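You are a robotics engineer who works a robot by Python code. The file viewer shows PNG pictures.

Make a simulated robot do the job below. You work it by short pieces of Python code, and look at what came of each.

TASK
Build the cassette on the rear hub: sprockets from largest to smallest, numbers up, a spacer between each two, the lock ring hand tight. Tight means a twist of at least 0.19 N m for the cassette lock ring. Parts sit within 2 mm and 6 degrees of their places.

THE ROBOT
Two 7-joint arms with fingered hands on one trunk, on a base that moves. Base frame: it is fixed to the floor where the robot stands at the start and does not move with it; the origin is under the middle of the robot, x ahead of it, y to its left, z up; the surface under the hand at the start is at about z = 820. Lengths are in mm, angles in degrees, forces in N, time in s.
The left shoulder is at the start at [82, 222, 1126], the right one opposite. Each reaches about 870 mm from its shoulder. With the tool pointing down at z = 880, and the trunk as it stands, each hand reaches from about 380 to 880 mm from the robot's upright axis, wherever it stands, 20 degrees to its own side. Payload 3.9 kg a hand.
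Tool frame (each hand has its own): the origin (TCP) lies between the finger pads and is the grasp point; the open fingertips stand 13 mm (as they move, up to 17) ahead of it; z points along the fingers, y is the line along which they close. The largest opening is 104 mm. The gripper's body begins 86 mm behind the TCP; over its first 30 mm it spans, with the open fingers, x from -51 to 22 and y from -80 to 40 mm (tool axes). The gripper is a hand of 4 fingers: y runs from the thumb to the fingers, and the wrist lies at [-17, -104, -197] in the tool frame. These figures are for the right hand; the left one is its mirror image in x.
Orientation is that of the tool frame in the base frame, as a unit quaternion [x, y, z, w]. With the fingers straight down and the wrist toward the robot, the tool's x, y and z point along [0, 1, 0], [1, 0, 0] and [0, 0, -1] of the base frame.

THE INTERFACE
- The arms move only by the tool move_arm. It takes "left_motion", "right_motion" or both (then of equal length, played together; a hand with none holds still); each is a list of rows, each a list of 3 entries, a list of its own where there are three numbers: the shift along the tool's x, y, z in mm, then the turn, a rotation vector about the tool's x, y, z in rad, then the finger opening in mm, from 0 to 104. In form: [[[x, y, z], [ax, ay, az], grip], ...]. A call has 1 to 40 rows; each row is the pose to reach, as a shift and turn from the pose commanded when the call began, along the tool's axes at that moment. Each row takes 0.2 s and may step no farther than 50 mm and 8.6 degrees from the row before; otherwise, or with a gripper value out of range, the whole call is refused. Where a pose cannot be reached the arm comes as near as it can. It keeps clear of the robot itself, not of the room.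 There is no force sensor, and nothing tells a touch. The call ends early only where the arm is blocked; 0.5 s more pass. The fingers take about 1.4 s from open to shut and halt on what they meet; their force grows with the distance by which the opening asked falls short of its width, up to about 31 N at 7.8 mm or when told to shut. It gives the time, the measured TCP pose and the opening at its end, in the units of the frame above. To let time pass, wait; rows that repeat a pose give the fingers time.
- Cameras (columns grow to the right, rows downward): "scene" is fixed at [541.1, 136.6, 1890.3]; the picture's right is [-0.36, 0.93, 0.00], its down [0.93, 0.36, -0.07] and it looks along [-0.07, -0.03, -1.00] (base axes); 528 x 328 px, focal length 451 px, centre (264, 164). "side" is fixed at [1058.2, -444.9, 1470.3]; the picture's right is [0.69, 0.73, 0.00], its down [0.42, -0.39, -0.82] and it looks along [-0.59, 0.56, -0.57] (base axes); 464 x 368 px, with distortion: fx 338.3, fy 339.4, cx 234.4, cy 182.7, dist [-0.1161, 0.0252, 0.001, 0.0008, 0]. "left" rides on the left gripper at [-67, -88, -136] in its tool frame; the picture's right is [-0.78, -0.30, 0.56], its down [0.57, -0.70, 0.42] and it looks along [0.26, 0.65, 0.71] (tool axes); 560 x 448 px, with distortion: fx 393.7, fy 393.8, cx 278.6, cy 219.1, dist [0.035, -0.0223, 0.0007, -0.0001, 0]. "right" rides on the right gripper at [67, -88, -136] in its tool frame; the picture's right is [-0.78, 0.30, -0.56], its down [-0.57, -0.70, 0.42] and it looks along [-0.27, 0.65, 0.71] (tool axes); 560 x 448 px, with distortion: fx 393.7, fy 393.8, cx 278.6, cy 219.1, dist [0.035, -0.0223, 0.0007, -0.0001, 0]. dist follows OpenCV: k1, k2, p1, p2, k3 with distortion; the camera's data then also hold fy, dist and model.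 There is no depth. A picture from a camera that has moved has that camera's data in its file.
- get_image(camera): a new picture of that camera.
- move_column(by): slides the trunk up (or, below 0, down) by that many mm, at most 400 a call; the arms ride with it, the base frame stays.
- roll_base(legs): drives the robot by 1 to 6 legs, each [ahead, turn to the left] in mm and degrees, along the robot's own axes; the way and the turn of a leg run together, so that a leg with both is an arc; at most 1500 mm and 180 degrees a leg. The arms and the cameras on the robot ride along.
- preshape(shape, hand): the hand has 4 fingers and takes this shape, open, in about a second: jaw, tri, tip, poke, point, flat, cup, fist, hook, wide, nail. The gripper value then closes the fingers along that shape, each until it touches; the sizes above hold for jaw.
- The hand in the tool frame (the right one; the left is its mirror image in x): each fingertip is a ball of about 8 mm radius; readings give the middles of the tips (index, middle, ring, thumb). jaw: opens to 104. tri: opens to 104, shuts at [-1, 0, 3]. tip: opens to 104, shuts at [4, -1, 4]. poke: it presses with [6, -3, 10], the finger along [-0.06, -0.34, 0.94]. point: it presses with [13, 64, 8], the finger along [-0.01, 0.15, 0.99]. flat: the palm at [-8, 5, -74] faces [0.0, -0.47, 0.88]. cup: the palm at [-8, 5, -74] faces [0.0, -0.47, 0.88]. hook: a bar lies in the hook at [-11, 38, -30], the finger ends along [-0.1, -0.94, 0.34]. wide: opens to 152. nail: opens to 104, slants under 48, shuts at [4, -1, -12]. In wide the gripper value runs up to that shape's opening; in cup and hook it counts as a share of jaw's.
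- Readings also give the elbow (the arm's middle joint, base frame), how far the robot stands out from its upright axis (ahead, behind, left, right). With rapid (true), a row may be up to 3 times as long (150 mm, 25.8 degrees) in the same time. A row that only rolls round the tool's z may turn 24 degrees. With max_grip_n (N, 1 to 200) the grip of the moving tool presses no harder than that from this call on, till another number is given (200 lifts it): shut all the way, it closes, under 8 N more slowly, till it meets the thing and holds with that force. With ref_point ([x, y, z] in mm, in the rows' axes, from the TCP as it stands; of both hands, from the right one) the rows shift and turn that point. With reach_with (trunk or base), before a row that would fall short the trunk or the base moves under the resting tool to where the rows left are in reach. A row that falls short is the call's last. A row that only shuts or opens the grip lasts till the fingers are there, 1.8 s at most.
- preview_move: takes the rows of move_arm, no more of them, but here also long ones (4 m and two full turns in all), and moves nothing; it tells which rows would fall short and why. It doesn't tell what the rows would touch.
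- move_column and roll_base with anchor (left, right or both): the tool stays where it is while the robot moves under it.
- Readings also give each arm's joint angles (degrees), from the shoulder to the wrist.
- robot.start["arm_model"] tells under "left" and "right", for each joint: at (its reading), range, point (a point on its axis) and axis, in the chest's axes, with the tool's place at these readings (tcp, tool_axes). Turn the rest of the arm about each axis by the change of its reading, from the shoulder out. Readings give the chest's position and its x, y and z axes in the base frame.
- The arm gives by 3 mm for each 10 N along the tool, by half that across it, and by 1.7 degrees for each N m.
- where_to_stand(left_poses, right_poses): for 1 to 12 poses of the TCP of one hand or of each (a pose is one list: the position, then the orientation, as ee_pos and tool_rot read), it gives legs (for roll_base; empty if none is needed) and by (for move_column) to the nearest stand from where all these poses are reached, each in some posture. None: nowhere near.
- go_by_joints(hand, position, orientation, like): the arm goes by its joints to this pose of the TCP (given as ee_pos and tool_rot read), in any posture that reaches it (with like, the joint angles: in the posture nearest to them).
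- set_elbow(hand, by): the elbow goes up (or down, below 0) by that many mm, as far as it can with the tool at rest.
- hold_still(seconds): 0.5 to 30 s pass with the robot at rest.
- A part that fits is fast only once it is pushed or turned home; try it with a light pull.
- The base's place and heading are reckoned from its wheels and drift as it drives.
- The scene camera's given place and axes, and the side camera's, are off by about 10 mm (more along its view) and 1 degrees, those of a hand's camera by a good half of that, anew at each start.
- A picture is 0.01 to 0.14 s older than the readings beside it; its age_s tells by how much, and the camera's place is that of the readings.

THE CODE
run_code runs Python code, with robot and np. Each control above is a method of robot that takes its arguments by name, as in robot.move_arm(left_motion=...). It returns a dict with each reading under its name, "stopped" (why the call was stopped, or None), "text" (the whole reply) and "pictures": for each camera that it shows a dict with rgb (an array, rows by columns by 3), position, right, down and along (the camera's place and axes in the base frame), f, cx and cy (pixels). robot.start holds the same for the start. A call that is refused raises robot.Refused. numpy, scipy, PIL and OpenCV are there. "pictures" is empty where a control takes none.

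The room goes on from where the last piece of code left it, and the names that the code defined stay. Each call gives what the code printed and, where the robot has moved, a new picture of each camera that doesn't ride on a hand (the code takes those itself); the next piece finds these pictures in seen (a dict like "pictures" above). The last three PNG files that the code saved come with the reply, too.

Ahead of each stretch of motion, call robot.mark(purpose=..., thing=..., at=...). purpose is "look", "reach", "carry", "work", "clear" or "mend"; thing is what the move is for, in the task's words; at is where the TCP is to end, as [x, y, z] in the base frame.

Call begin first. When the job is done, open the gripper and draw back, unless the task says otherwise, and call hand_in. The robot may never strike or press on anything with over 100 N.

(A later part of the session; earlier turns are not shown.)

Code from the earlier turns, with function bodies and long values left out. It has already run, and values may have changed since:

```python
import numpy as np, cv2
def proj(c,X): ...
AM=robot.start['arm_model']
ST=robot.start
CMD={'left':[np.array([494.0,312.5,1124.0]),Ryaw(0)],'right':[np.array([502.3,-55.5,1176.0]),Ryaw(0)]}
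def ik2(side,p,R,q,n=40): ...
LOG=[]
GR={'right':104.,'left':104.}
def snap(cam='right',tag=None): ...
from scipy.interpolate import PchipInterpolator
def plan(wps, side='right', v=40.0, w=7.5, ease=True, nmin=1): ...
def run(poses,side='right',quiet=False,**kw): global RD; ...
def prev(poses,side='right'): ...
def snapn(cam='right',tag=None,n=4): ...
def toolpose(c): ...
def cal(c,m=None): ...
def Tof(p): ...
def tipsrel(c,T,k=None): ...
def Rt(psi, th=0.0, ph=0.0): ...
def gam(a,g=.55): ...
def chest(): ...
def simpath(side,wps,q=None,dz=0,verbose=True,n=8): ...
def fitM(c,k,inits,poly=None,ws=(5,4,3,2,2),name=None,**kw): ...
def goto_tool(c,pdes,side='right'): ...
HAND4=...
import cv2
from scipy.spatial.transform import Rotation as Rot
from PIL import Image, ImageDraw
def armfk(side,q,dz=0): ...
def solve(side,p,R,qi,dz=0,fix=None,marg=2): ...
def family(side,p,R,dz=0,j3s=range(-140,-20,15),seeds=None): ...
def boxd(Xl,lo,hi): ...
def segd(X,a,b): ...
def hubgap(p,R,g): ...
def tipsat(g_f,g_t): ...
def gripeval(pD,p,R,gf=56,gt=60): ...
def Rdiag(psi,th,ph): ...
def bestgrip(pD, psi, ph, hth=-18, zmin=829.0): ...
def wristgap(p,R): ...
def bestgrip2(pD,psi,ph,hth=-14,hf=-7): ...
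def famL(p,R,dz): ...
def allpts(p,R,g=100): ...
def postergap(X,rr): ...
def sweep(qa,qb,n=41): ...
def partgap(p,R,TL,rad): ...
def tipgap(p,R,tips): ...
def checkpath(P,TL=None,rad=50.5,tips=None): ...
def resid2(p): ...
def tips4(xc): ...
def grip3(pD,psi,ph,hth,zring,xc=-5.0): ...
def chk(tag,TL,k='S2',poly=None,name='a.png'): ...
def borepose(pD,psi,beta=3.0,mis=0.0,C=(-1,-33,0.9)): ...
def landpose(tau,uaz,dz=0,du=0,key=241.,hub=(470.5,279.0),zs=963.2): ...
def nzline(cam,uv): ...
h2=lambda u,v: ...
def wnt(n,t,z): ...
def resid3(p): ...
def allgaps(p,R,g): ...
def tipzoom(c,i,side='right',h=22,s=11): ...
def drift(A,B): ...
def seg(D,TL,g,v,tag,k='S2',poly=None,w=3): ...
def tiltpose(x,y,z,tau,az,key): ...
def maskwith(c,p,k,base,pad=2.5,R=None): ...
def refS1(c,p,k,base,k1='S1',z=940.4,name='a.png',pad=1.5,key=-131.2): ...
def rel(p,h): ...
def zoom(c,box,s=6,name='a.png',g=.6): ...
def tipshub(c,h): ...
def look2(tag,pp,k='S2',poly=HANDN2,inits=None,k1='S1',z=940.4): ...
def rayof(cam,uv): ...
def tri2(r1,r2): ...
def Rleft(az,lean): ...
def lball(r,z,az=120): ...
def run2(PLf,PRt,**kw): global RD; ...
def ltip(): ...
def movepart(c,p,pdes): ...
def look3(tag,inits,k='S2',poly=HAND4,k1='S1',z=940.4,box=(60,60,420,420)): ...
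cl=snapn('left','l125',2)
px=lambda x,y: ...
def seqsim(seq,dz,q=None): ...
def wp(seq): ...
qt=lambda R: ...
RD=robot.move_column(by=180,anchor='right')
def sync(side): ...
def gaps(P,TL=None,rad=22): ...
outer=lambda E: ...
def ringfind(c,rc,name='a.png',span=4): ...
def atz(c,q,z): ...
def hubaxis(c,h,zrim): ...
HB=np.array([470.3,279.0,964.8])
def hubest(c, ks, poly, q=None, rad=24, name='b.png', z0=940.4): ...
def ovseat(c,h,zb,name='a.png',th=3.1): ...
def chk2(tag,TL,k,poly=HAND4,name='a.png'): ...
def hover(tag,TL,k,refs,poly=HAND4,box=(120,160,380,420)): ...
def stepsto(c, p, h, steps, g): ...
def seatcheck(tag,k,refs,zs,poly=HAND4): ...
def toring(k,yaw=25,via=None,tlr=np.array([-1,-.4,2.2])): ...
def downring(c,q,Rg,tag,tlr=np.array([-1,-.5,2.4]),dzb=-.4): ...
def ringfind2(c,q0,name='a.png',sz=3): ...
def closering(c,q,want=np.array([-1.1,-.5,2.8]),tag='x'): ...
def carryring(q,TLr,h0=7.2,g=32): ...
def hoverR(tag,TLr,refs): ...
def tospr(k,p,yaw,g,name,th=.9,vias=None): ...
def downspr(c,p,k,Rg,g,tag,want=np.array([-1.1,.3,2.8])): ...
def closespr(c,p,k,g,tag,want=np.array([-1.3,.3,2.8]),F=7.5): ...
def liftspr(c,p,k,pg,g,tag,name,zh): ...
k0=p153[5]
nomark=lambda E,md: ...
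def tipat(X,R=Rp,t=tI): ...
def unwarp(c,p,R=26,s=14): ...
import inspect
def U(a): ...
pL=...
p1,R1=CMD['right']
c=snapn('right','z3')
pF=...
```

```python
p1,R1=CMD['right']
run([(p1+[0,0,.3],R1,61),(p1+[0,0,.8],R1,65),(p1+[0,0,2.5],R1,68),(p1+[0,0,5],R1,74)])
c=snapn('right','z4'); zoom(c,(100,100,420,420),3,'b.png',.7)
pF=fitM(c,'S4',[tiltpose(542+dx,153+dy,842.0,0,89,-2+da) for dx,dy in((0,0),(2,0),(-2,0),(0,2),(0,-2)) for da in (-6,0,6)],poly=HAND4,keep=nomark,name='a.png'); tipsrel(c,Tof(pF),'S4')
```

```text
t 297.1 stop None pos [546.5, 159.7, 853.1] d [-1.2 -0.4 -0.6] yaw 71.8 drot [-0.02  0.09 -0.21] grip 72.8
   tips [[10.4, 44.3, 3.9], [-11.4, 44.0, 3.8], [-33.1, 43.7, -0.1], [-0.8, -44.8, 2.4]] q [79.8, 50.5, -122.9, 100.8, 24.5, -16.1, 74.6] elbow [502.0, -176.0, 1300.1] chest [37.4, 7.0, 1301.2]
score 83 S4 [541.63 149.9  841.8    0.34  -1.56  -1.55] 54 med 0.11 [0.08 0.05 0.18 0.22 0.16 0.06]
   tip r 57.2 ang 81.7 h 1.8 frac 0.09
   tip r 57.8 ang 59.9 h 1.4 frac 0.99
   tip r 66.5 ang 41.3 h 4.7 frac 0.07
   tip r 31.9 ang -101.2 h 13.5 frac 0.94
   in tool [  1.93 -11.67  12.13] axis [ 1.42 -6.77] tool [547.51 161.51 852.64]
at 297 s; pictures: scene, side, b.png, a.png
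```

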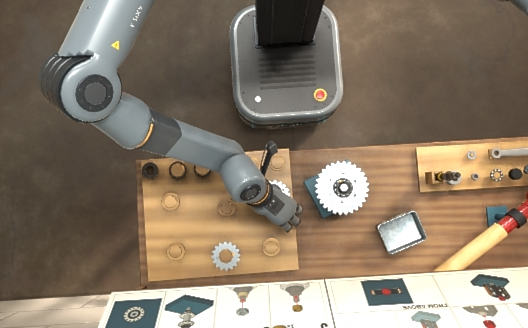

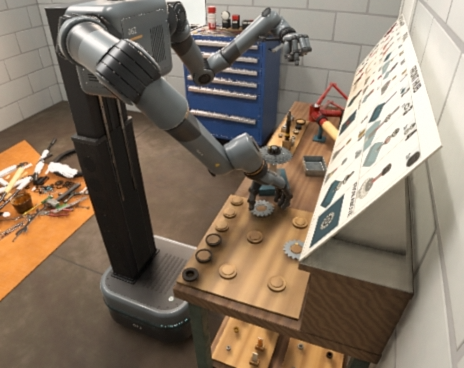

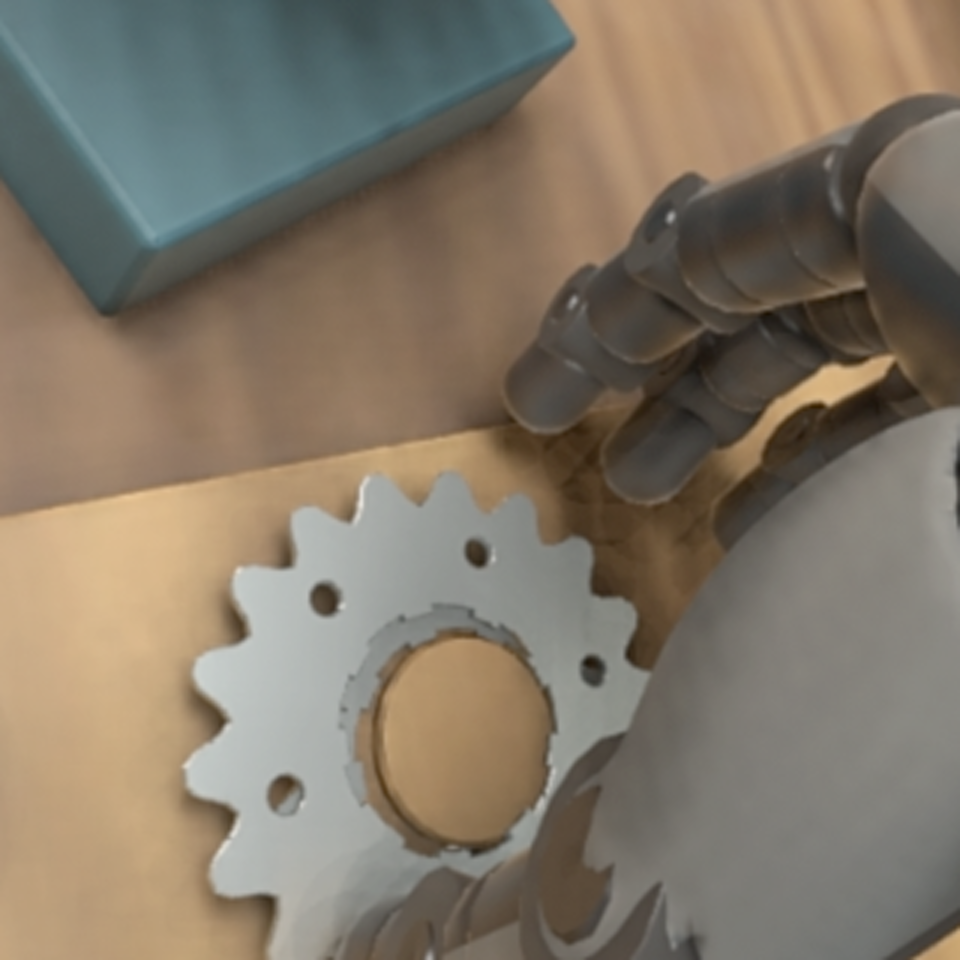

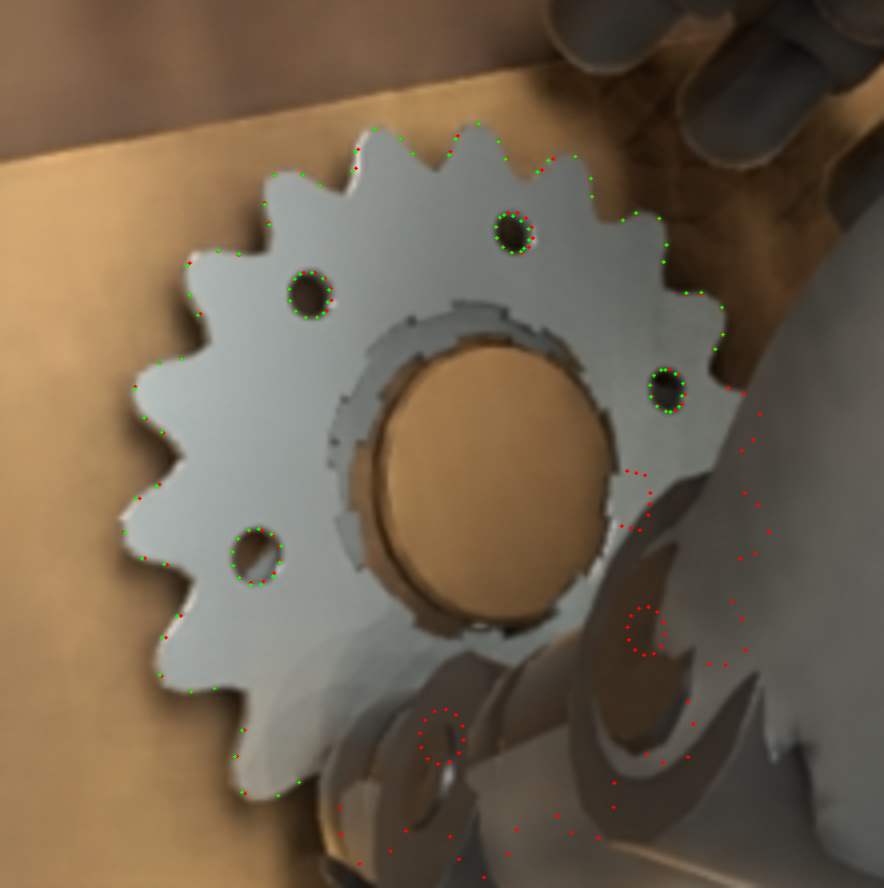

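```python
C4=pF[:3].copy()
for psi in (68.5,88.5,108.5,128.5,148.5):
    R=Rt(psi,.9); p=C4+[0,0,-.3]
    print('psi',psi,hubgap(p,R,88),round(postergap(*allpts(p,R,88))))
    simpath('right',[(p+[0,0,14],R),(p,R)],n=16)
    print(prev([(p+[0,0,14],R,88),(p,R,88)])[:200].split('\n')[0])
```

```text
psi 68.5 [ 45.  46.  93. 118.] 127
  q [  66.   58. -110.  104.    9.  -20.   79.] err 0.0 elbow [ 488. -232. 1262.] wrist [ 518.   44. 1050.] n 487
  q [  64.   57. -109.  102.    7.  -19.   79.] err 0.0 elbow [ 486. -230. 1249.] wrist [ 518.   44. 1036.] n 487
every row is in reach
psi 88.5 [ 37.  43.  97. 145.] 130
  q [  75.   55. -120.   98.   14.   -1.   65.] err 0.0 elbow [ 497. -207. 1288.] wrist [ 556.   42. 1050.] n 521
  q [  72.   54. -118.   96.   14.   -1.   64.] err 0.0 elbow [ 496. -206. 1275.] wrist [ 556.   42. 1036.] n 521
every row is in reach
psi 108.5 [ 36.  48.  98. 164.] 114
  q [  83.   48. -131.   89.   16.   19.   56.] err 0.0 elbow [ 504. -164. 1309.] wrist [ 592.   53. 1050.] n 558
  q [  81.   47. -130.   87.   16.   19.   55.] err 0.0 elbow [ 503. -162. 1297.] wrist [ 592.   53. 1036.] n 558
every row is in reach
psi 128.5 [ 36.  48.  93. 169.] 77
  q [  87.   40. -138.   78.   13.   37.   49.] err 0.0 elbow [ 503. -122. 1312.] wrist [ 622.   76. 1050.] n 595
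  q [  85.   39. -138.   76.   13.   37.   48.] err 0.0 elbow [ 502. -119. 1300.] wrist [ 622.   76. 1036.] n 595
every row is in reach
psi 148.5 [ 27.  34.  85. 161.] 45
  q [  87.   32. -143.   67.    9.   53.   41.] err 0.0 elbow [ 496.  -83. 1302.] wrist [ 642.  108. 1050.] n 627
  q [  85.   30. -143.   64.    9.   53.   40.] err 0.0 elbow [ 494.  -81. 1289.] wrist [ 642.  108. 1036.] n 627
every row is in reach
at 297 s; pictures: scene, side
```

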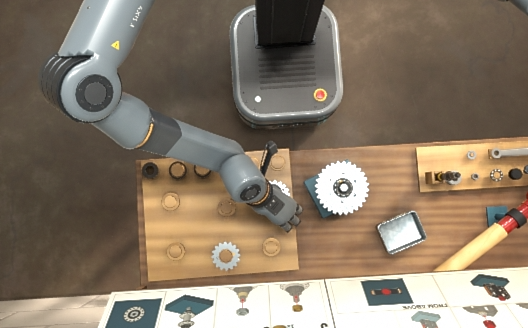

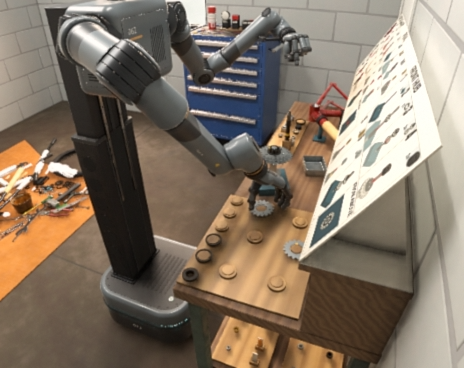

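```python
def Rzr(a): return Rot.from_rotvec([0,0,np.radians(a)]).as_matrix()
print(RD['left_joint angles'])
for dz in (0,-100):
  for A1,A2,tl,sg in ((200,205,30,1),(200,205,30,-1),(190,190,30,1),(190,190,30,-1)):
    print('dz',dz,'A1',A1,'A2',A2,'tilt',tl,'sign',sg)
    R1=Rleft(A1,90-tl); ph=np.array([541,130,900.])-R1[:,2]*30
    R2=Rleft(A2,73); pb=np.array([470,279,964.])-R2[:,2]*30
    W=[(np.array([330,300,1100.]),Rleft((155+A1)/2,50)),(ph-R1[:,2]*80,R1),(ph,R1)]
    pm=np.array([500,130,1020.])
    for f in (.25,.5,.75,1): W.append((ph*(1-f)+pm*f,Rleft(A1+(A2-A1)*f,90-tl+(tl-17)*f)@Rzr(sg*180*f)))
    W+=[(pb+[0,0,30],R2@Rzr(180)),(pb,R2@Rzr(180))]
    o=simpath('left',W,dz=dz,verbose=False)
    for i in (2,4,6,8): print('    ',o[i][0].round(0),round(max(x[1] for x in o[max(0,i-1):i+1]),1))
```

```text
[1.3, 32.0, 35.2, 115.7, 100.0, -80.4, -44.4]
dz 0 A1 200 A2 205 tilt 30 sign 1
     [ -27.   -9.  -26.  104.  150.  -11. -165.] 73.5
     [  53.   39.  -84.  119.  159.   50. -169.] 62.8
     [ 160.  -14. -133.  108.  159.   -8. -103.] 187.1
     [ 157.  -14. -145.  127.  159.   16. -109.] 79.1
dz 0 A1 200 A2 205 tilt 30 sign -1
     [ -27.   -9.  -26.  104.  150.  -11. -165.] 73.5
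     [ -61.   -9.  -44.  131.  161.   -8. -165.] 395.3
     [ -6. -21. -41. 114. 142.  88.  22.] 472.7
     [-16.  -7. -24. 127. 160.  80.  10.] 0.0
dz 0 A1 190 A2 190 tilt 30 sign 1
     [ -30.  -20.  -22.   95.  141.  -23. -167.] 48.9
     [  64.   45.  -91.  119.  162.   35. -162.] 0.0
     [ 162.  -17. -135.  114.  162.   10. -118.] 58.3
     [ 160.  -17. -143.  132.  162.   28. -122.] 65.0
dz 0 A1 190 A2 190 tilt 30 sign -1
code7:24: RuntimeWarning: divide by zero encountered in scalar divide
  dq*=min(1,15/np.abs(dq).max())
     [ -30.  -20.  -22.   95.  141.  -23. -167.] 48.9
     [-19. -21. -51.  99.  89.  67. -36.] 133.2
     [-13. -20. -37. 119. 152.  83.   2.] 0.0
     [-25. -19. -21. 129. 162.  75. -17.] 27.4
dz -100 A1 200 A2 205 tilt 30 sign 1
     [-64. 145.  55. 141. 162.  59. -47.] 244.4
     [ -64.  145.   62.  142.  162.   32. -123.] 236.0
     [ -14.  145.   35.  141.  162.  -17. -160.] 270.5
     [ -19.  145.   20.  141.  162.   -6. -170.] 261.5
dz -100 A1 200 A2 205 tilt 30 sign -1
     [-64. 145.  55. 141. 162.  59. -47.] 244.4
     [-64. 145.  41. 141. 162.  67.  42.] 354.9
     [-43. 145.  40. 141. 162.  13. 170.] 363.2
     [-36. 145.  23. 142. 162.  15. 170.] 264.9
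dz -100 A1 190 A2 190 tilt 30 sign 1
     [ -30.  -14.  -33.  114.  141.   -4. -165.] 109.5
     [ 129.   22. -130.  130.  162.   60.  -98.] 9.2
     [ 168.   -3. -133.  117.  162.   -1. -123.] 54.5
     [ 168.  -16. -145.  138.  162.   33. -121.] 52.8
dz -100 A1 190 A2 190 tilt 30 sign -1
     [ -30.  -14.  -33.  114.  141.   -4. -165.] 109.5
     [-15. -21. -56. 112.  94.  75. -51.] 139.1
     [  6. -20. -35. 124. 155. 104.   6.] 0.0
     [-15. -21. -21. 139. 160.  94. -18.] 17.3
at 297 s; pictures: none, as the robot has not moved
```

```python
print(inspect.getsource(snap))
ST=[k for k,v in globals().items() if isinstance(v,dict) and 'z3' in v]; print(ST); SN=globals()[ST[0]]
gw=sorted([(v['rd']['right_grip_width'],k,v['rd']['right_shape']) for k,v in SN.items() if isinstance(v,dict) and 'rd' in v and np.linalg.norm(np.array(v['position'])-v['rd']['right_ee_pos'])<200])
print(gw[:25])
def toolplane(c,x,s=5):
    tp_,tR=toolpose(c); y=np.arange(-70,80,1/s); z=np.arange(-100,20,1/s); Y,Z=np.meshgrid(y,z)
    W=tp_+np.c_[np.full(Y.size,x),Y.ravel(),Z.ravel()]@tR.T; uv=proj(cal(c),W)
    im=gam(cv2.remap(np.asarray(c['rgb']),uv[:,0].reshape(Y.shape).astype(np.float32),uv[:,1].reshape(Y.shape).astype(np.float32),cv2.INTER_CUBIC),.6).copy()
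    for a in range(-60,80,20): cv2.line(im,(int((a+70)*s),0),(int((a+70)*s),im.shape[0]),(0,255,0),1); cv2.putText(im,str(a),(int((a+70)*s)+2,12),0,.45,(255,255,0),1)
    for a in range(-80,20,20): cv2.line(im,(0,int((a+100)*s)),(im.shape[1],int((a+100)*s)),(0,255,0),1); cv2.putText(im,str(a),(2,int((a+100)*s)-2),0,.45,(255,255,0),1)
    for t in c['rd']['right_fingertips']: cv2.circle(im,(int((t[1]+70)*s),int((t[2]+100)*s)),8*s,(255,0,0),1)
    return im
Image.fromarray(np.hstack([toolplane(SN['z0'],11.5),toolplane(SN['z2'],10.5)])).save('a.png')
k0=gw[0][1]; Image.fromarray(np.hstack([toolplane(SN[k0],8),toolplane(SN[k0],0)])).save('b.png')
```

```text
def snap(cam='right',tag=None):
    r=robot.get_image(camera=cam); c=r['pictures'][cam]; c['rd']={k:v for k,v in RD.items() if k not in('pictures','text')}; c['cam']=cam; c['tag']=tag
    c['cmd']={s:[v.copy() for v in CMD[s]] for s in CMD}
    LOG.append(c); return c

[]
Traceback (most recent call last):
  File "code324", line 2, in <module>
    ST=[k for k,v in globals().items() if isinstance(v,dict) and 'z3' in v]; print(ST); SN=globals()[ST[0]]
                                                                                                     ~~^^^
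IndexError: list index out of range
at 297 s; pictures: none, as the robot has not moved
```

```python
SN={x['tag']:x for x in LOG}
gw=sorted([(v['rd']['right_grip_width'],str(k),v['rd']['right_shape']) for k,v in SN.items() if v['cam']=='right' and 'right_grip_width' in v['rd']])
print(gw[:25])
def toolplane(c,x,s=5):
    tp_,tR=toolpose(c); y=np.arange(-70,80,1/s); z=np.arange(-100,20,1/s); Y,Z=np.meshgrid(y,z)
    W=tp_+np.c_[np.full(Y.size,x),Y.ravel(),Z.ravel()]@tR.T; uv=proj(cal(c),W)
    im=gam(cv2.remap(np.asarray(c['rgb']),uv[:,0].reshape(Y.shape).astype(np.float32),uv[:,1].reshape(Y.shape).astype(np.float32),cv2.INTER_CUBIC),.6).copy()
    for a in range(-60,80,20): cv2.line(im,(int((a+70)*s),0),(int((a+70)*s),im.shape[0]),(0,255,0),1); cv2.putText(im,str(a),(int((a+70)*s)+2,12),0,.45,(255,255,0),1)
    for a in range(-80,20,20): cv2.line(im,(0,int((a+100)*s)),(im.shape[1],int((a+100)*s)),(0,255,0),1); cv2.putText(im,str(a),(2,int((a+100)*s)-2),0,.45,(255,255,0),1)
    for t in c['rd']['right_fingertips']: cv2.circle(im,(int((t[1]+70)*s),int((t[2]+100)*s)),8*s,(255,0,0),1)
    return im
Image.fromarray(np.hstack([toolplane(SN['z0'],11.5),toolplane(SN['z2'],10.5)])).save('a.png')
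k0=gw[0][1]; Image.fromarray(np.hstack([toolplane(SN[k0],8),toolplane(SN[k0],0)])).save('b.png')
```

```text
[(2.3, 'c107', 'nail'), (7.5, 'c108', 'nail'), (7.5, 'c109', 'nail'), (7.5, 'c110', 'nail'), (7.5, 'c111', 'nail'), (7.5, 'c112', 'nail'), (7.5, 'c113', 'nail'), (7.5, 'c114', 'nail'), (7.7, 'c115', 'nail'), (11.0, 'c118', 'nail'), (11.6, 'c121', 'nail'), (11.7, 'c102', 'tri'), (12.1, 'c116', 'nail'), (12.4, 'c122', 'nail'), (12.6, 'c120', 'nail'), (13.3, 'c119', 'nail'), (17.3, 'c117', 'nail'), (20.4, 'c123', 'nail'), (22.4, 'c106', 'nail'), (25.6, 'c101', 'tri'), (25.7, 'c100', 'tri'), (26.2, 'c99', 'tri'), (35.1, 'c148', 'wide'), (35.3, 'c146', 'wide'), (35.3, 'c147', 'wide')]
at 297 s; pictures: a.png, b.png
```

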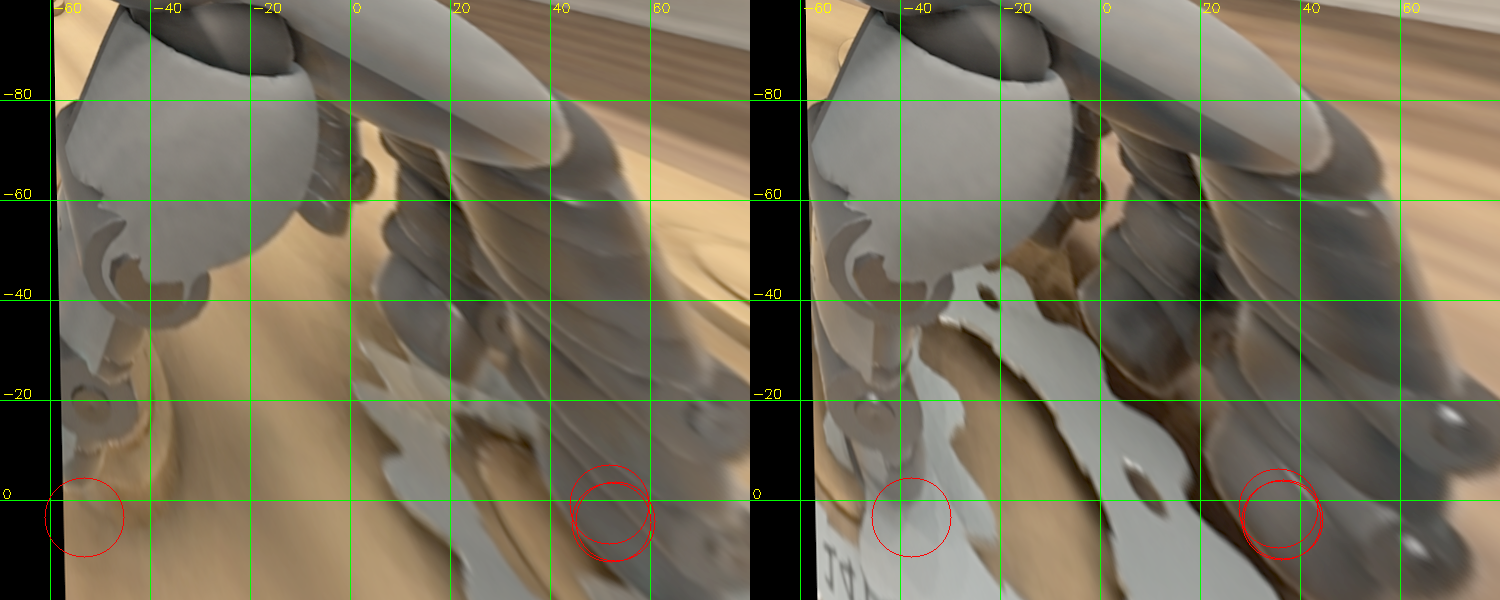

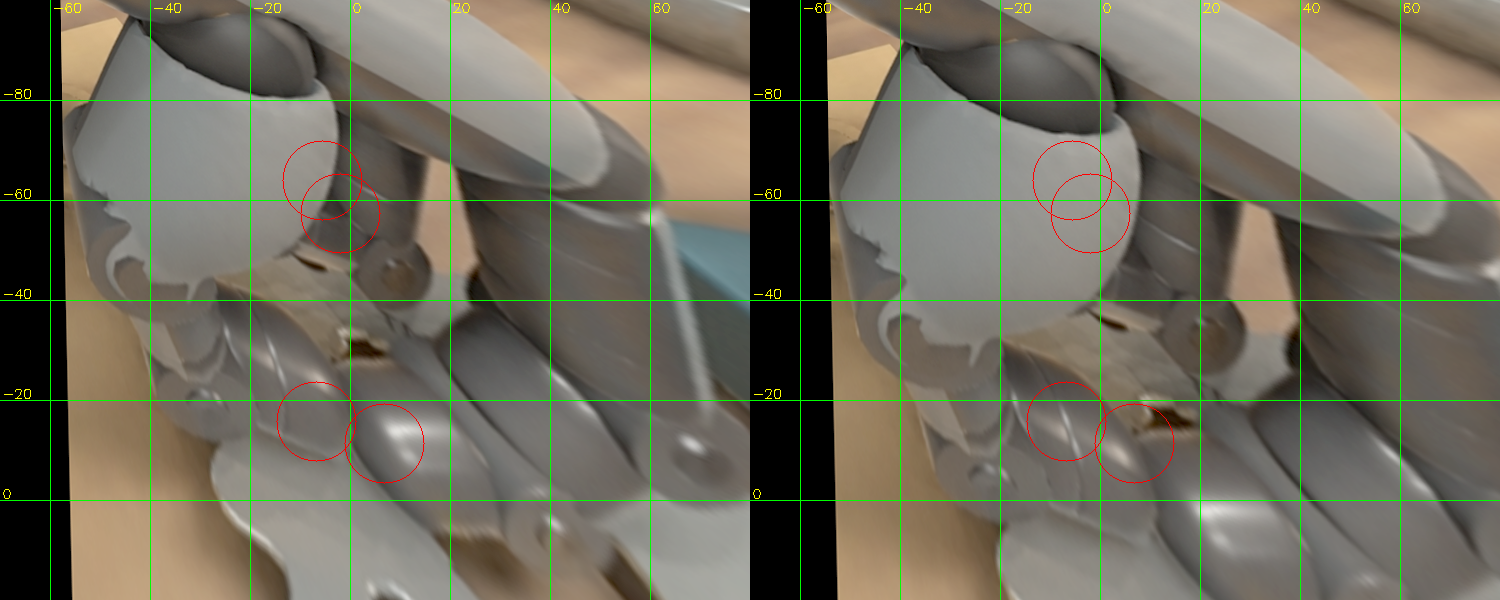

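```python
cc=SN['c102']; print(cc['rd']['right_fingertips'])
im=cv2.resize(gam(cc['rgb'][130:448,180:500],.6),None,fx=4,fy=4,interpolation=cv2.INTER_CUBIC)
tp_,tR=toolpose(cc)
def dot(im,X,col,r=3,o=(180,130),s=4):
    for u,v in proj(cal(cc),tp_+np.atleast_2d(X)@tR.T): cv2.circle(im,(int((u-o[0]+.5)*s),int((v-o[1]+.5)*s)),r,col,-1)
t0=np.array(cc['rd']['right_fingertips'][0]); t3=np.array(cc['rd']['right_fingertips'][3])
for a,col in ((15,(255,0,0)),(30,(0,255,0)),(45,(0,128,255)),(60,(255,255,0))):
    d=np.arange(0,41,10)[:,None]
    dot(im,t0+d*np.array([.07,np.sin(np.radians(a)),-np.cos(np.radians(a))]),col)
    dot(im,t3+d*np.array([0,-np.sin(np.radians(a)),-np.cos(np.radians(a))]),col)
Image.fromarray(im).save('a.png')
```

```text
[[8.1, 12.7, 3.7], [-10.4, 13.0, 3.5], [-29.3, -7.2, -53.8], [-0.5, -14.0, 2.9]]
at 297 s; pictures: a.png
```

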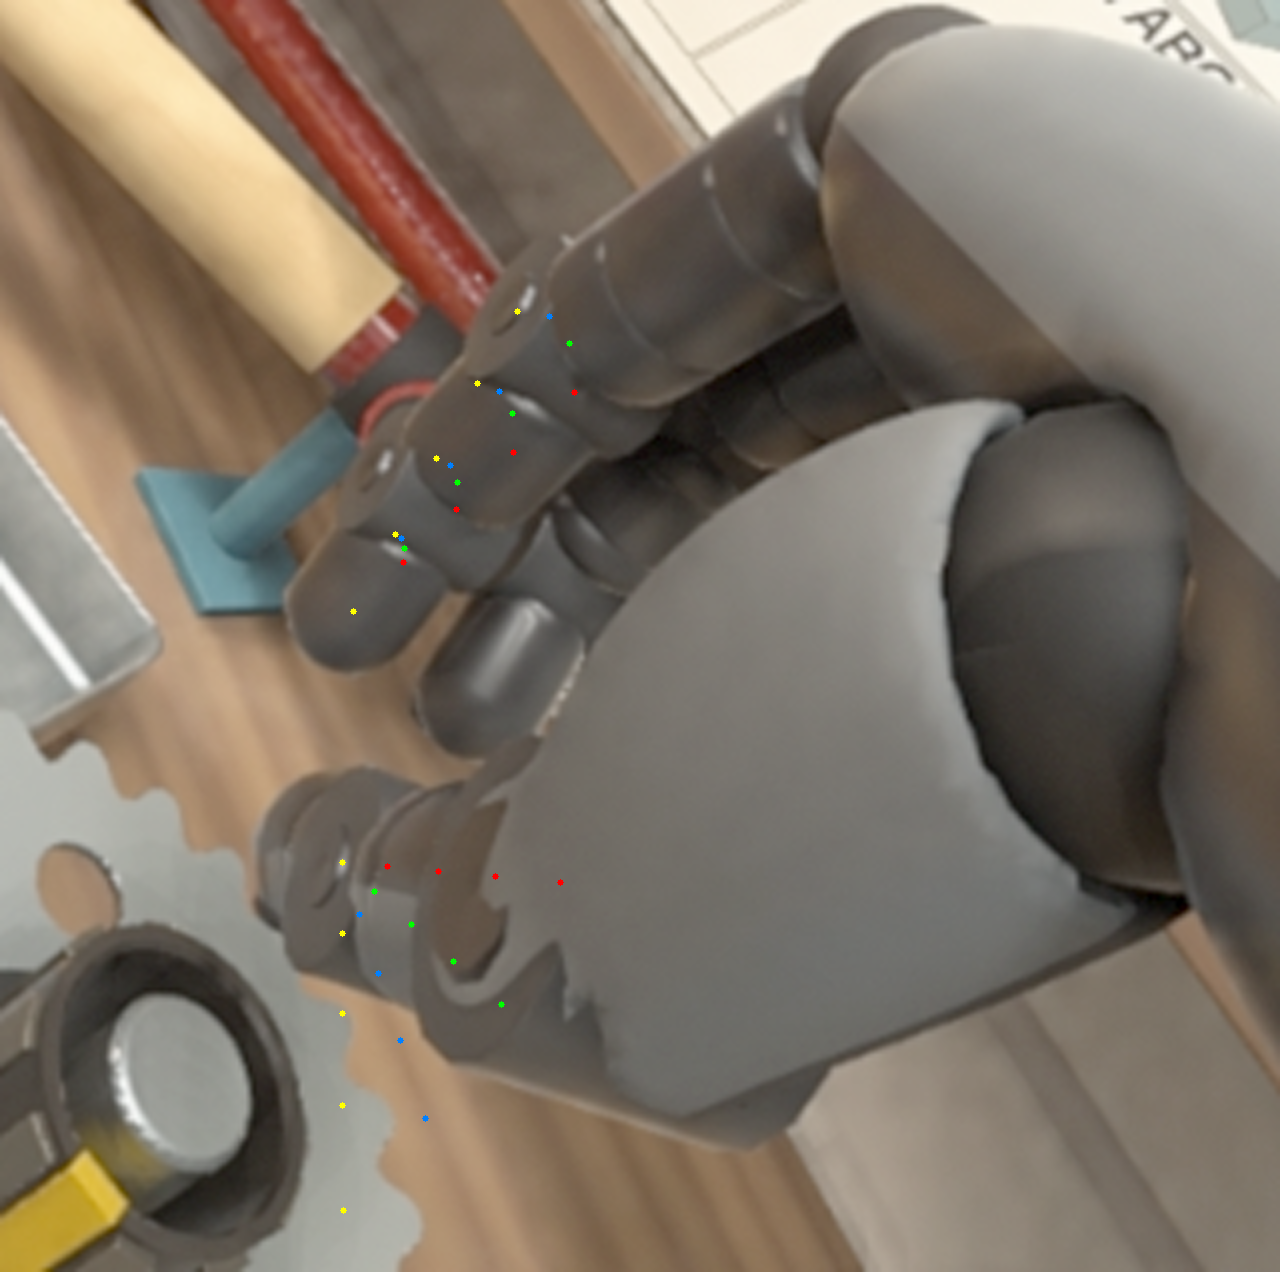

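```python
rng=np.random.default_rng(0)
RG=np.array(AM['left']['range'])
def multi(side,p,R,dz=0,n=14):
    cp,cR=chest(); cp=cp+[0,0,dz]; pc=cR.T@(p-cp); Rc=cR.T@R; out=[]
    for i in range(n):
        q0=np.array([rng.uniform(-20,70),rng.uniform(5,60),rng.uniform(-90,40),rng.uniform(60,120),rng.uniform(-140,140),rng.uniform(-80,80),rng.uniform(-140,140)])
        q,e=ik2(side,pc,Rc,q0,60)
        if e<.5:
            m=np.minimum(q-RG[:,0],RG[:,1]-q); m[1]=min(m[1],q[1]+5); out.append((m.min(),q))
    return max(out,key=lambda x:x[0]) if out else (-1,np.zeros(7))
import time,warnings; warnings.filterwarnings('ignore'); t0=time.time()
for side,azs in (('left',(130,150,170,190,210,230)),('right',(210,230,250,270,290))):
    for up in (1,0):
        for A in azs:
            R=Rleft(A,71)@Rzr(180*up); p=np.array([470,279,964.])-R[:,2]*30
            m,q=multi(side,p,R); print('hub',side,'thumb','up' if up else 'dn',A,'marg %.0f'%m,q.round())
print(time.time()-t0)
```

```text
hub left thumb up 130 marg 43 [  16.   49.  -26.  101. -104.   69.  -50.]
hub left thumb up 150 marg 31 [  13.   54.  -30.  113. -117.   59.  -18.]
hub left thumb up 170 marg 22 [   8.   44.  -27.  122. -141.   69.    8.]
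hub left thumb up 190 marg 20 [  73.   57.  -92.  124. -142.   61.   84.]
hub left thumb up 210 marg 19 [ 35.  39. -75. 125.   8. -93. -89.]
hub left thumb up 230 marg 28 [  80.   32.  -92.  104. -131.   87.  120.]
hub left thumb dn 130 marg 50 [ 21.  48. -60.  78.   9.  65.  36.]
hub left thumb dn 150 marg 46 [  5.  50. -52.  98.  23.  46.  14.]
hub left thumb dn 170 marg 34 [-12.  37. -41. 110.  30.  32. -12.]
hub left thumb dn 190 marg 34 [ 30.  51. -90.  98. -87. -78. 138.]
hub left thumb dn 210 marg 32 [  -1.   27.  -56.   93. -105.  -68.  121.]
hub left thumb dn 230 marg 20 [  5.  15. -64. 103.  84.  90. -91.]
hub right thumb up 210 marg 27 [ 66.  29. -96. 117.  26. -85. -71.]
hub right thumb up 230 marg 23 [  32.   31.  -71.  121.   10.  -81. -118.]
hub right thumb up 250 marg 31 [  87.   47. -103.  113. -130.   38.   63.]
hub right thumb up 270 marg 39 [  63.   56.  -82.  105. -106.   37.    1.]
hub right thumb up 290 marg 50 [ 44.  49. -59.  94. -93.  54. -44.]
hub right thumb dn 210 marg 25 [ 32.  25. -86. 106. 104.  90. -81.]
hub right thumb dn 230 marg 36 [  21.   35.  -74.   90. -100.  -60.  136.]
hub right thumb dn 250 marg 38 [  2.  33. -54. 106.  42.  30. -22.]
hub right thumb dn 270 marg 42 [ 14.  37. -58.  91.  15.  41.  18.]
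hub right thumb dn 290 marg 44 [ 36.  39. -77.  73.  17.  63.  32.]
4.8436362743377686
at 297 s; pictures: none, as the robot has not moved
```

```python
for side,azs in (('left',(170,185,200,215,230)),('right',(215,235,255,275,295))):
    for up,tl in ((1,10),(1,30),(0,30),(0,45)):
        for A in azs:
            R=Rleft(A,90-tl)@Rzr(180*up); p=np.array([541,135,900.])-R[:,2]*30
            m,q=multi(side,p,R); print('ho',side,'thumb','up' if up else 'dn','tilt',tl,A,'marg %.0f'%m,q.round())
```

```text
ho left thumb up tilt 10 170 marg 36 [ 49.  35. -96. 108.  -1. -54. -97.]
ho left thumb up tilt 10 185 marg 30 [ 46.  25. -94. 104.  -2. -69. -89.]
ho left thumb up tilt 10 200 marg 18 [  72.   13. -113.  100.   19.  -77.  -55.]
ho left thumb up tilt 10 215 marg 10 [ 57.   5. -99.  88.  15. -90. -60.]
ho left thumb up tilt 10 230 marg 0 [  66.   -5. -103.   76.   33.  -93.  -46.]
ho left thumb up tilt 30 170 marg 34 [  49.   29.  -82.  110.   31.  -71. -121.]
ho left thumb up tilt 30 185 marg 31 [ 69.  26. -98. 108.  38. -68. -89.]
ho left thumb up tilt 30 200 marg 23 [  80.   18. -106.  103.   47.  -67.  -68.]
ho left thumb up tilt 30 215 marg 15 [ 60.  10. -88.  93.  36. -87. -71.]
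ho left thumb up tilt 30 230 marg 9 [  83.    4. -103.   86.   61.  -76.  -47.]
ho left thumb dn tilt 30 170 marg 28 [  2.  23. -54. 104.  78.  23. -63.]
ho left thumb dn tilt 30 185 marg 24 [  10.   19.  -63.   81. -105.  -47.  128.]
ho left thumb dn tilt 30 200 marg 9 [ -3.   4. -58.  96.  81.  51. -85.]
ho left thumb dn tilt 30 215 marg 1 [ 10.  -4. -65.  61. -95. -78. 114.]
ho left thumb dn tilt 30 230 marg -8 [ 21. -13. -69.  66.  98.  99. -85.]
ho left thumb dn tilt 45 170 marg 18 [  -4.   13.  -36.   93. -123.    1.  132.]
ho left thumb dn tilt 45 185 marg 24 [ 44.  31. -85. 110. 140.  69. -83.]
ho left thumb dn tilt 45 200 marg 22 [  57.   17. -111.   91.  -28.  -93.  125.]
ho left thumb dn tilt 45 215 marg 10 [ 30.   5. -85.  76. -51. -92. 107.]
ho left thumb dn tilt 45 230 marg -0 [ 33.  -5. -72.  79. 126. 105. -90.]
ho right thumb up tilt 10 215 marg 26 [  -8.   30.  -48.  118.  -19.  -59. -129.]
ho right thumb up tilt 10 235 marg 21 [  -7.   45.  -45.  123.    3.  -46. -147.]
ho right thumb up tilt 10 255 marg 39 [  -5.   46.  -21.  105. -116.   44.  -36.]
ho right thumb up tilt 10 275 marg 51 [ 11.  59. -40.  93. -82.  42. -67.]
ho right thumb up tilt 10 295 marg 60 [ 26.  58. -53.  79. -65.  55. -93.]
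ho right thumb up tilt 30 215 marg 21 [   6.   31.  -47.  123.    9.  -85. -133.]
ho right thumb up tilt 30 235 marg 30 [  71.   65.  -98.  114. -125.   43.   51.]
ho right thumb up tilt 30 255 marg 36 [  24.   62.  -46.  108. -117.   57.   -6.]
ho right thumb up tilt 30 275 marg 44 [ 40.  69. -65. 100. -94.  48. -36.]
ho right thumb up tilt 30 295 marg 55 [ 45.  65. -68.  89. -82.  55. -66.]
ho right thumb dn tilt 30 215 marg 36 [ 16.  51. -77.  96. -86. -68. 136.]
ho right thumb dn tilt 30 235 marg 32 [-11.  45. -43. 112.  58.  29. -33.]
ho right thumb dn tilt 30 255 marg 48 [ -2.  48. -45.  96.  16.  38.  16.]
ho right thumb dn tilt 30 275 marg 57 [ 20.  54. -65.  79.  14.  58.  30.]
ho right thumb dn tilt 30 295 marg 32 [ 40.  46. -86.  54.  13.  83.  39.]
ho right thumb dn tilt 45 215 marg 37 [-15.  32. -37. 105. -87. -28. 110.]
ho right thumb dn tilt 45 235 marg 32 [-20.  27. -29. 112.  -9.   1.  22.]
ho right thumb dn tilt 45 255 marg 41 [-10.  36. -25.  96. -44.  29.  67.]
ho right thumb dn tilt 45 275 marg 57 [ 11.  52. -45.  85. -20.  44.  56.]
ho right thumb dn tilt 45 295 marg 49 [ 34.  53. -69.  67. -11.  66.  52.]
at 297 s; pictures: none, as the robot has not moved
```

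```python
p0,R0=CMD['right']; Rg=Rt(148.5,.5); tg=goto_tool(c,pF[:3]-Rg@np.array([-.8,0,0.2])); print(tg)
PR=plan([(p0*.6+tg*.4+[0,0,9],Rt(82,-4),86),(tg+[0,0,14],Rt(110,0),90),(tg+[0,0,10],Rg,90)],v=16,w=6.5)
gaps(PR); print(prev(PR)[:300])
A1=190; RL1=Rleft(A1,75)@Rzr(180); CH=np.array([545,140,893.]); PW=CH-RL1[:,2]*(30+3+55); print(PW)
l0,RL0=CMD['left']
def lpath(sg,n=26):
    out=[]; S=PchipInterpolator([0,.35,.7,1],np.array([l0,[385,380,1120],[420,170,1020],PW]))
    for t in np.linspace(0,1,n+1)[1:]:
        f=t-0.45*np.sin(2*np.pi*t)/(2*np.pi); fr=min(1,f/.92)
        out.append((S(f),Rleft(155+(A1-155)*f,42+33*f)@Rzr(sg*180*fr),40))
    return out
for sg in (1,-1):
    PLs=lpath(sg); print(sg,prev(PLs,'left')[:600])
    o=simpath('left',[(a,b) for a,b,_ in PLs],verbose=False,n=2); print([x[0].round().tolist() for x in o[4::5]],max(x[1] for x in o))
```

```text
[541.44659288 147.75722526 843.09811276]
rows 15 min gaps hand/body/wrist/cam/poster/part [ 26.  34.  84. 113.  47.  99.] from row 3 [ 26.  34.  88. 129.  47.  99.]
every row is in reach
right fingertips at the last pose, as now bent (base frame): [[498.0, 161.0, 849.0], [510.0, 180.0, 849.0], [521.0, 199.0, 853.0], [580.0, 124.0, 849.0]]
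[461.28989065 125.23964916 915.77607597]
1 every row is in reach
left fingertips at the last pose, as now bent (base frame): [[462.0, 130.0, 926.0], [420.0, 105.0, 931.0], [417.0, 86.0, 937.0], [426.0, 135.0, 928.0]]
[[3.0, 29.0, 32.0, 118.0, 104.0, -85.0, -64.0], [1.0, 25.0, 19.0, 129.0, 98.0, -88.0, -93.0], [-12.0, -12.0, -25.0, 141.0, 26.0, -102.0, -139.0], [-9.0, 4.0, -56.0, 124.0, -13.0, -82.0, -142.0], [-5.0, 4.0, -62.0, 108.0, -28.0, -75.0, -135.0]] 0.033859750070598764
-1 left hand would fall short: row 10, 11, 12, 13, 14, 15, 18, 19, 20 (row 10: joint 4 at its end (1 is at the shoulder); short by 6.0 mm and 2.0 degrees; another posture of the arm reaches the last pose; with reach_with the robot looks for a place from which the rows are in reach)
left fingertips at the last pose, as now bent (base frame): [[462.0, 130.0, 926.0], [420.0, 105.0, 931.0], [417.0, 86.0, 937.0], [426.0, 135.0, 928.0]]
[[-10.0, 20.0, 26.0, 136.0, 75.0, -61.0, -14.0], [-20.0, 74.0, -21.0, 142.0, -31.0, -46.0, 141.0], [-47.0, -21.0, -59.0, 123.0, -72.0, -58.0, 131.0], [-40.0, -21.0, -56.0, 116.0, -48.0, -66.0, 168.0], [-45.0, -21.0, -49.0, 115.0, -29.0, -51.0, 168.0]] 69.34099353754702
at 297 s; pictures: scene, side
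```

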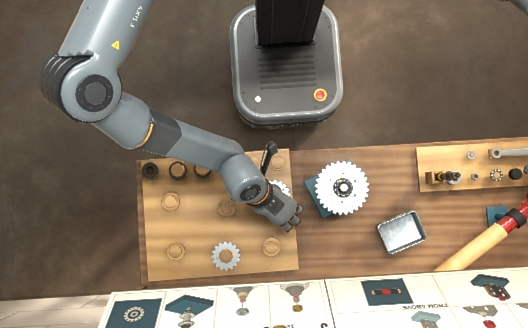

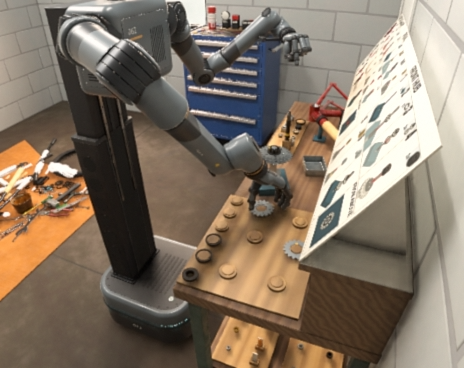

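```python
MX=np.diag([-1.,1,1])
def lpts(p,R,g=40):
    X,rr=allpts(np.zeros(3),np.eye(3),g); 
    B=np.array([[x,y,z] for x in(-31,2) for y in(-60,-20,20) for z in(-101,)]); X=np.vstack([X,B]); rr=np.r_[rr,[20]*6]
    return p+(X@MX)@R.T,rr
def rpts(p,R,g):
    X,rr=allpts(np.zeros(3),np.eye(3),g); B=np.array([[x,y,z] for x in(-31,2) for y in(-60,-20,20) for z in(-101,)]); X=np.vstack([X,B]); rr=np.r_[rr,[20]*6]
    return p+X@R.T,rr
def envgap(X,rr):
    r=np.hypot(X[:,0]-HB[0],X[:,1]-HB[1])
    cas=np.hypot(np.maximum(r-59,0),np.maximum(np.maximum(X[:,2]-951,938-X[:,2]),0))-rr
    hub=np.hypot(np.maximum(r-np.where(X[:,2]>938,22,35),0),np.maximum(X[:,2]-966,0))-rr
    n=.905*X[:,0]+.424*X[:,1]; ben=np.hypot(np.maximum(450-n,0),np.maximum(X[:,2]-841,0))-rr
    tq=np.hypot(np.maximum(np.hypot(X[:,0]-365,X[:,1]-493)-15,0),np.maximum(X[:,2]-970,0))-rr
    return np.array([cas.min(),hub.min(),ben.min(),tq.min()])
def hh(a,b): return (np.linalg.norm(a[0][:,None]-b[0][None],axis=2)-a[1][:,None]-b[1][None]).min()
PLs=lpath(1)
print('left env',np.array([envgap(*lpts(*x)) for x in PLs]).min(0).round(), 'vs right',min(hh(lpts(*x),rpts(tg,Rg,88)) for x in PLs).round())
# right: hand-over pose
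def tiltR(az,tau): return Rot.from_rotvec(np.radians(tau)*np.array([np.sin(np.radians(az)),-np.cos(np.radians(az)),0])).as_matrix()  # raises side az
RH=tiltR(A1,15)@Rt(76,.5); print((tiltR(A1,15)@U(A1)).round(2), 'gap waiting',hh(lpts(PW,RL1,40),rpts(CH,RH,70)).round(),'gap pinch',hh(lpts(CH-RL1[:,2]*33,RL1,30),rpts(CH,RH,70)).round(), postergap(*allpts(CH,RH,70)).round())
simpath('right',[(tg,Rg),(tg+[0,0,6],Rt(110,.5)),(tg*.5+CH*.5,tiltR(A1,8)@Rt(88,.5)),(CH,RH)],n=16)
A2=205; RL2=Rleft(A2,72); PB=np.array([470,279,990.])-RL2[:,2]*33
def flip(pa,n=26):
    out=[]; S=PchipInterpolator([0,.3,.7,1],np.array([pa,[505,130,960],[475,180,1000],PB]))
    for t in np.linspace(0,1,n+1)[1:]:
        f=t-0.45*np.sin(2*np.pi*t)/(2*np.pi); fr=np.clip((f-.05)/.85,0,1)
        out.append((S(f),Rleft(A1+(A2-A1)*f,75-3*f)@Rzr(180*(1-fr)),2))
    return out
PF=flip(CH-RL1[:,2]*33)
o=simpath('left',[(a,b) for a,b,_ in PLs+PF],verbose=False,n=2); print([x[0].round().tolist() for x in o[25::5]],max(x[1] for x in o))
print(prev(PLs[1::2]+PF[1::2],'left')[:500])
```

```text
left env [ 73.  98.  38. 144.] vs right 27.0
[-0.95 -0.17  0.26] gap waiting 60.0 gap pinch 12.0 93.0
  q [  86.   31. -143.   65.    9.   52.   41.] err 0.0 elbow [ 495.  -82. 1293.] wrist [ 641.  107. 1039.] n 625
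  q [  84.   47. -133.   89.   20.   20.   52.] err 0.0 elbow [ 504. -155. 1310.] wrist [ 594.   54. 1045.] n 560
  q [  86.   51. -132.   96.   28.   10.   64.] err 0.0 elbow [ 503. -175. 1325.] wrist [ 583.   42. 1062.] n 546
  q [  94.   51. -138.  100.   35.    9.   75.] err 0.0 elbow [ 501. -165. 1359.] wrist [ 586.   42. 1089.] n 548
[[-4.0, 4.0, -62.0, 105.0, -29.0, -73.0, -133.0], [-2.0, -2.0, -54.0, 103.0, -19.0, -68.0, -131.0], [-16.0, -6.0, -46.0, 116.0, 0.0, -50.0, -121.0], [-27.0, -0.0, -40.0, 123.0, 42.0, -15.0, -113.0], [-17.0, 17.0, -49.0, 118.0, 63.0, 37.0, -84.0], [-19.0, 18.0, -46.0, 119.0, 65.0, 44.0, -74.0]] 0.03878426344213867
every row is in reach
left fingertips at the last pose, as now bent (base frame): [[440.0, 257.0, 991.0], [396.0, 255.0, 1012.0], [380.0, 269.0, 1011.0], [418.0, 234.0, 1009.0]]
at 297 s; pictures: scene, side
```

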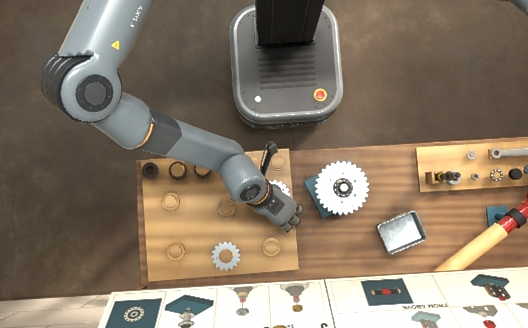

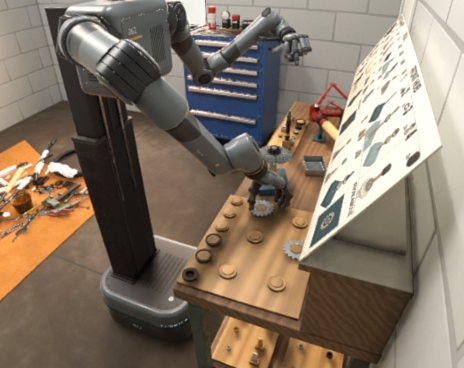

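```python
robot.mark(purpose='mend',thing='18T sprocket',at=[541,148,842])
RD=robot.preshape(shape='tri',hand='left'); GR['left']=104
PLs=[(a,b,max(40,104-8*(i+1))) for i,(a,b,_) in enumerate(lpath(1))]
p0,R0=CMD['right']
PR=plan([(p0*.6+tg*.4+[0,0,9],Rt(82,-4),86),(tg+[0,0,14],Rt(110,0),90),(tg+[0,0,9],Rg,90)],v=16,w=3.8); print(len(PR))
print(min(hh(lpts(*a),rpts(*b)) for a,b in zip(PLs,PR+[PR[-1]]*20)))
run2(PLs,PR)
c=snapn('right','z5'); zoom(c,(0,0,560,448),2,'b.png',.7)
pF=fitM(c,'S4',[pF+[dx,dy,0,0,0,0] for dx,dy in((0,0),(2,0),(-2,0),(0,2),(0,-2))],poly=HAND4,keep=nomark,name='a.png'); tipsrel(c,Tof(pF),'S4')
cl=snapn('left','zl0'); zoom(cl,(0,0,560,448),2,'c.png',.7)
```

```text
25
24.674664843929676
Traceback (most recent call last):
  File "code331", line 7, in <module>
    run2(PLs,PR)
    ~~~~^^^^^^^^
  File "code254", line 4, in run2
    RD=robot.move_arm(left_motion=[row('left',*x) for x in PLf],right_motion=[row('right',*x) for x in PRt],**kw)
Refused: row 10 steps farther than a row can; nothing moved
at 298 s; pictures: scene, side
```

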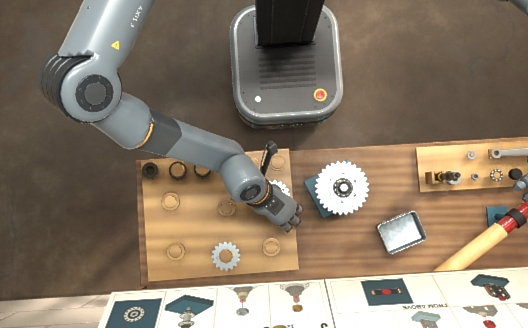

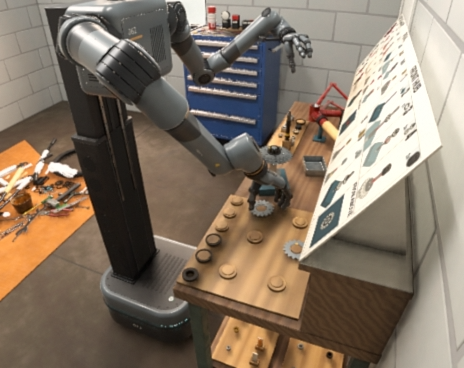

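```python
def resamp(fn,v=45,w=8.2,ease=.3,nmin=3):
    # fn(f)->(p,R,g); rows of even effort within the step limits
    F=np.linspace(0,1,401); Q=[fn(f) for f in F]
    d=[max(np.linalg.norm(b[0]-a[0])/v,np.degrees(Rot.from_matrix(b[1]@a[1].T).magnitude())/w) for a,b in zip(Q,Q[1:])]
    u=np.r_[0,np.cumsum(d)]; n=max(nmin,int(np.ceil(u[-1]))+2)
    sp=np.ones(n); sp[0]=sp[-1]=.4; 
    if n>5: sp[1]=sp[-2]=.75
    t=np.cumsum(sp)/sp.sum()*u[-1]
    return [fn(f) for f in np.interp(t,u,F)]
S=PchipInterpolator([0,.35,.7,1],np.array([l0,[385,380,1120],[420,170,1020],PW]))
PLs=resamp(lambda f:(S(f),Rleft(155+(A1-155)*f,42+33*f)@Rzr(180*min(1,f/.92)),max(40,104-200*f))); print(len(PLs))
print(min(hh(lpts(*a),rpts(*b)) for a,b in zip(PLs,PR+[PR[-1]]*20)))
run2(PLs,PR)
c=snapn('right','z5'); zoom(c,(0,0,560,448),2,'b.png',.7)
pF=fitM(c,'S4',[pF+[dx,dy,0,0,0,0] for dx,dy in((0,0),(2,0),(-2,0),(0,2),(0,-2))],poly=HAND4,keep=nomark,name='a.png'); tipsrel(c,Tof(pF),'S4')
cl=snapn('left','zl0'); zoom(cl,(0,0,560,448),2,'c.png',.7)
```

```text
24
25.720909248065638
t 303.6 stop None pos [460.0, 124.2, 916.2] d [-1.3 -1.   0.4] yaw -170.4 drot [ 0.2  -0.1   0.27] grip 40.4
   tips [[-8.3, 27.7, 3.6], [10.4, 27.9, 4.7], [29.8, -7.2, -53.9], [0.1, -28.3, 2.2]] q [9.9, 13.4, -71.3, 107.4, -20.0, -78.4, -118.4] elbow [43.8, 298.6, 1018.5] chest [37.6, 8.1, 1301.2]
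t 303.6 stop None pos [540.4, 146.7, 852.3] d [-1.  -1.1  0.2] yaw 148.6 drot [-0.03  0.1   0.07] grip 88.3
   tips [[12.3, 51.7, 4.2], [-11.5, 52.5, 3.8], [-34.0, 51.2, 0.3], [-0.1, -53.0, 3.1]] q [78.9, 37.6, -126.4, 63.3, -12.0, 54.2, 51.2] elbow [499.5, -116.7, 1272.9] chest [37.6, 8.1, 1301.2]
score 66 S4 [541.34 147.7  842.66   0.07  -1.39  -1.48] 56 med 0.11 [0.06 0.14 0.21 0.12 0.16 0.06]
   tip r 53.0 ang 164.0 h 7.3 frac 0.20
   tip r 53.3 ang 138.1 h 7.4 frac 0.90
   tip r 60.8 ang 116.5 h 10.6 frac 0.83
   tip r 53.3 ang -30.5 h 5.2 frac 0.47
   in tool [-0.6   0.13  9.85] axis [0.71 1.66] tool [541.2  147.06 852.5 ]
at 304 s; pictures: scene, side, b.png, a.png, c.png
```

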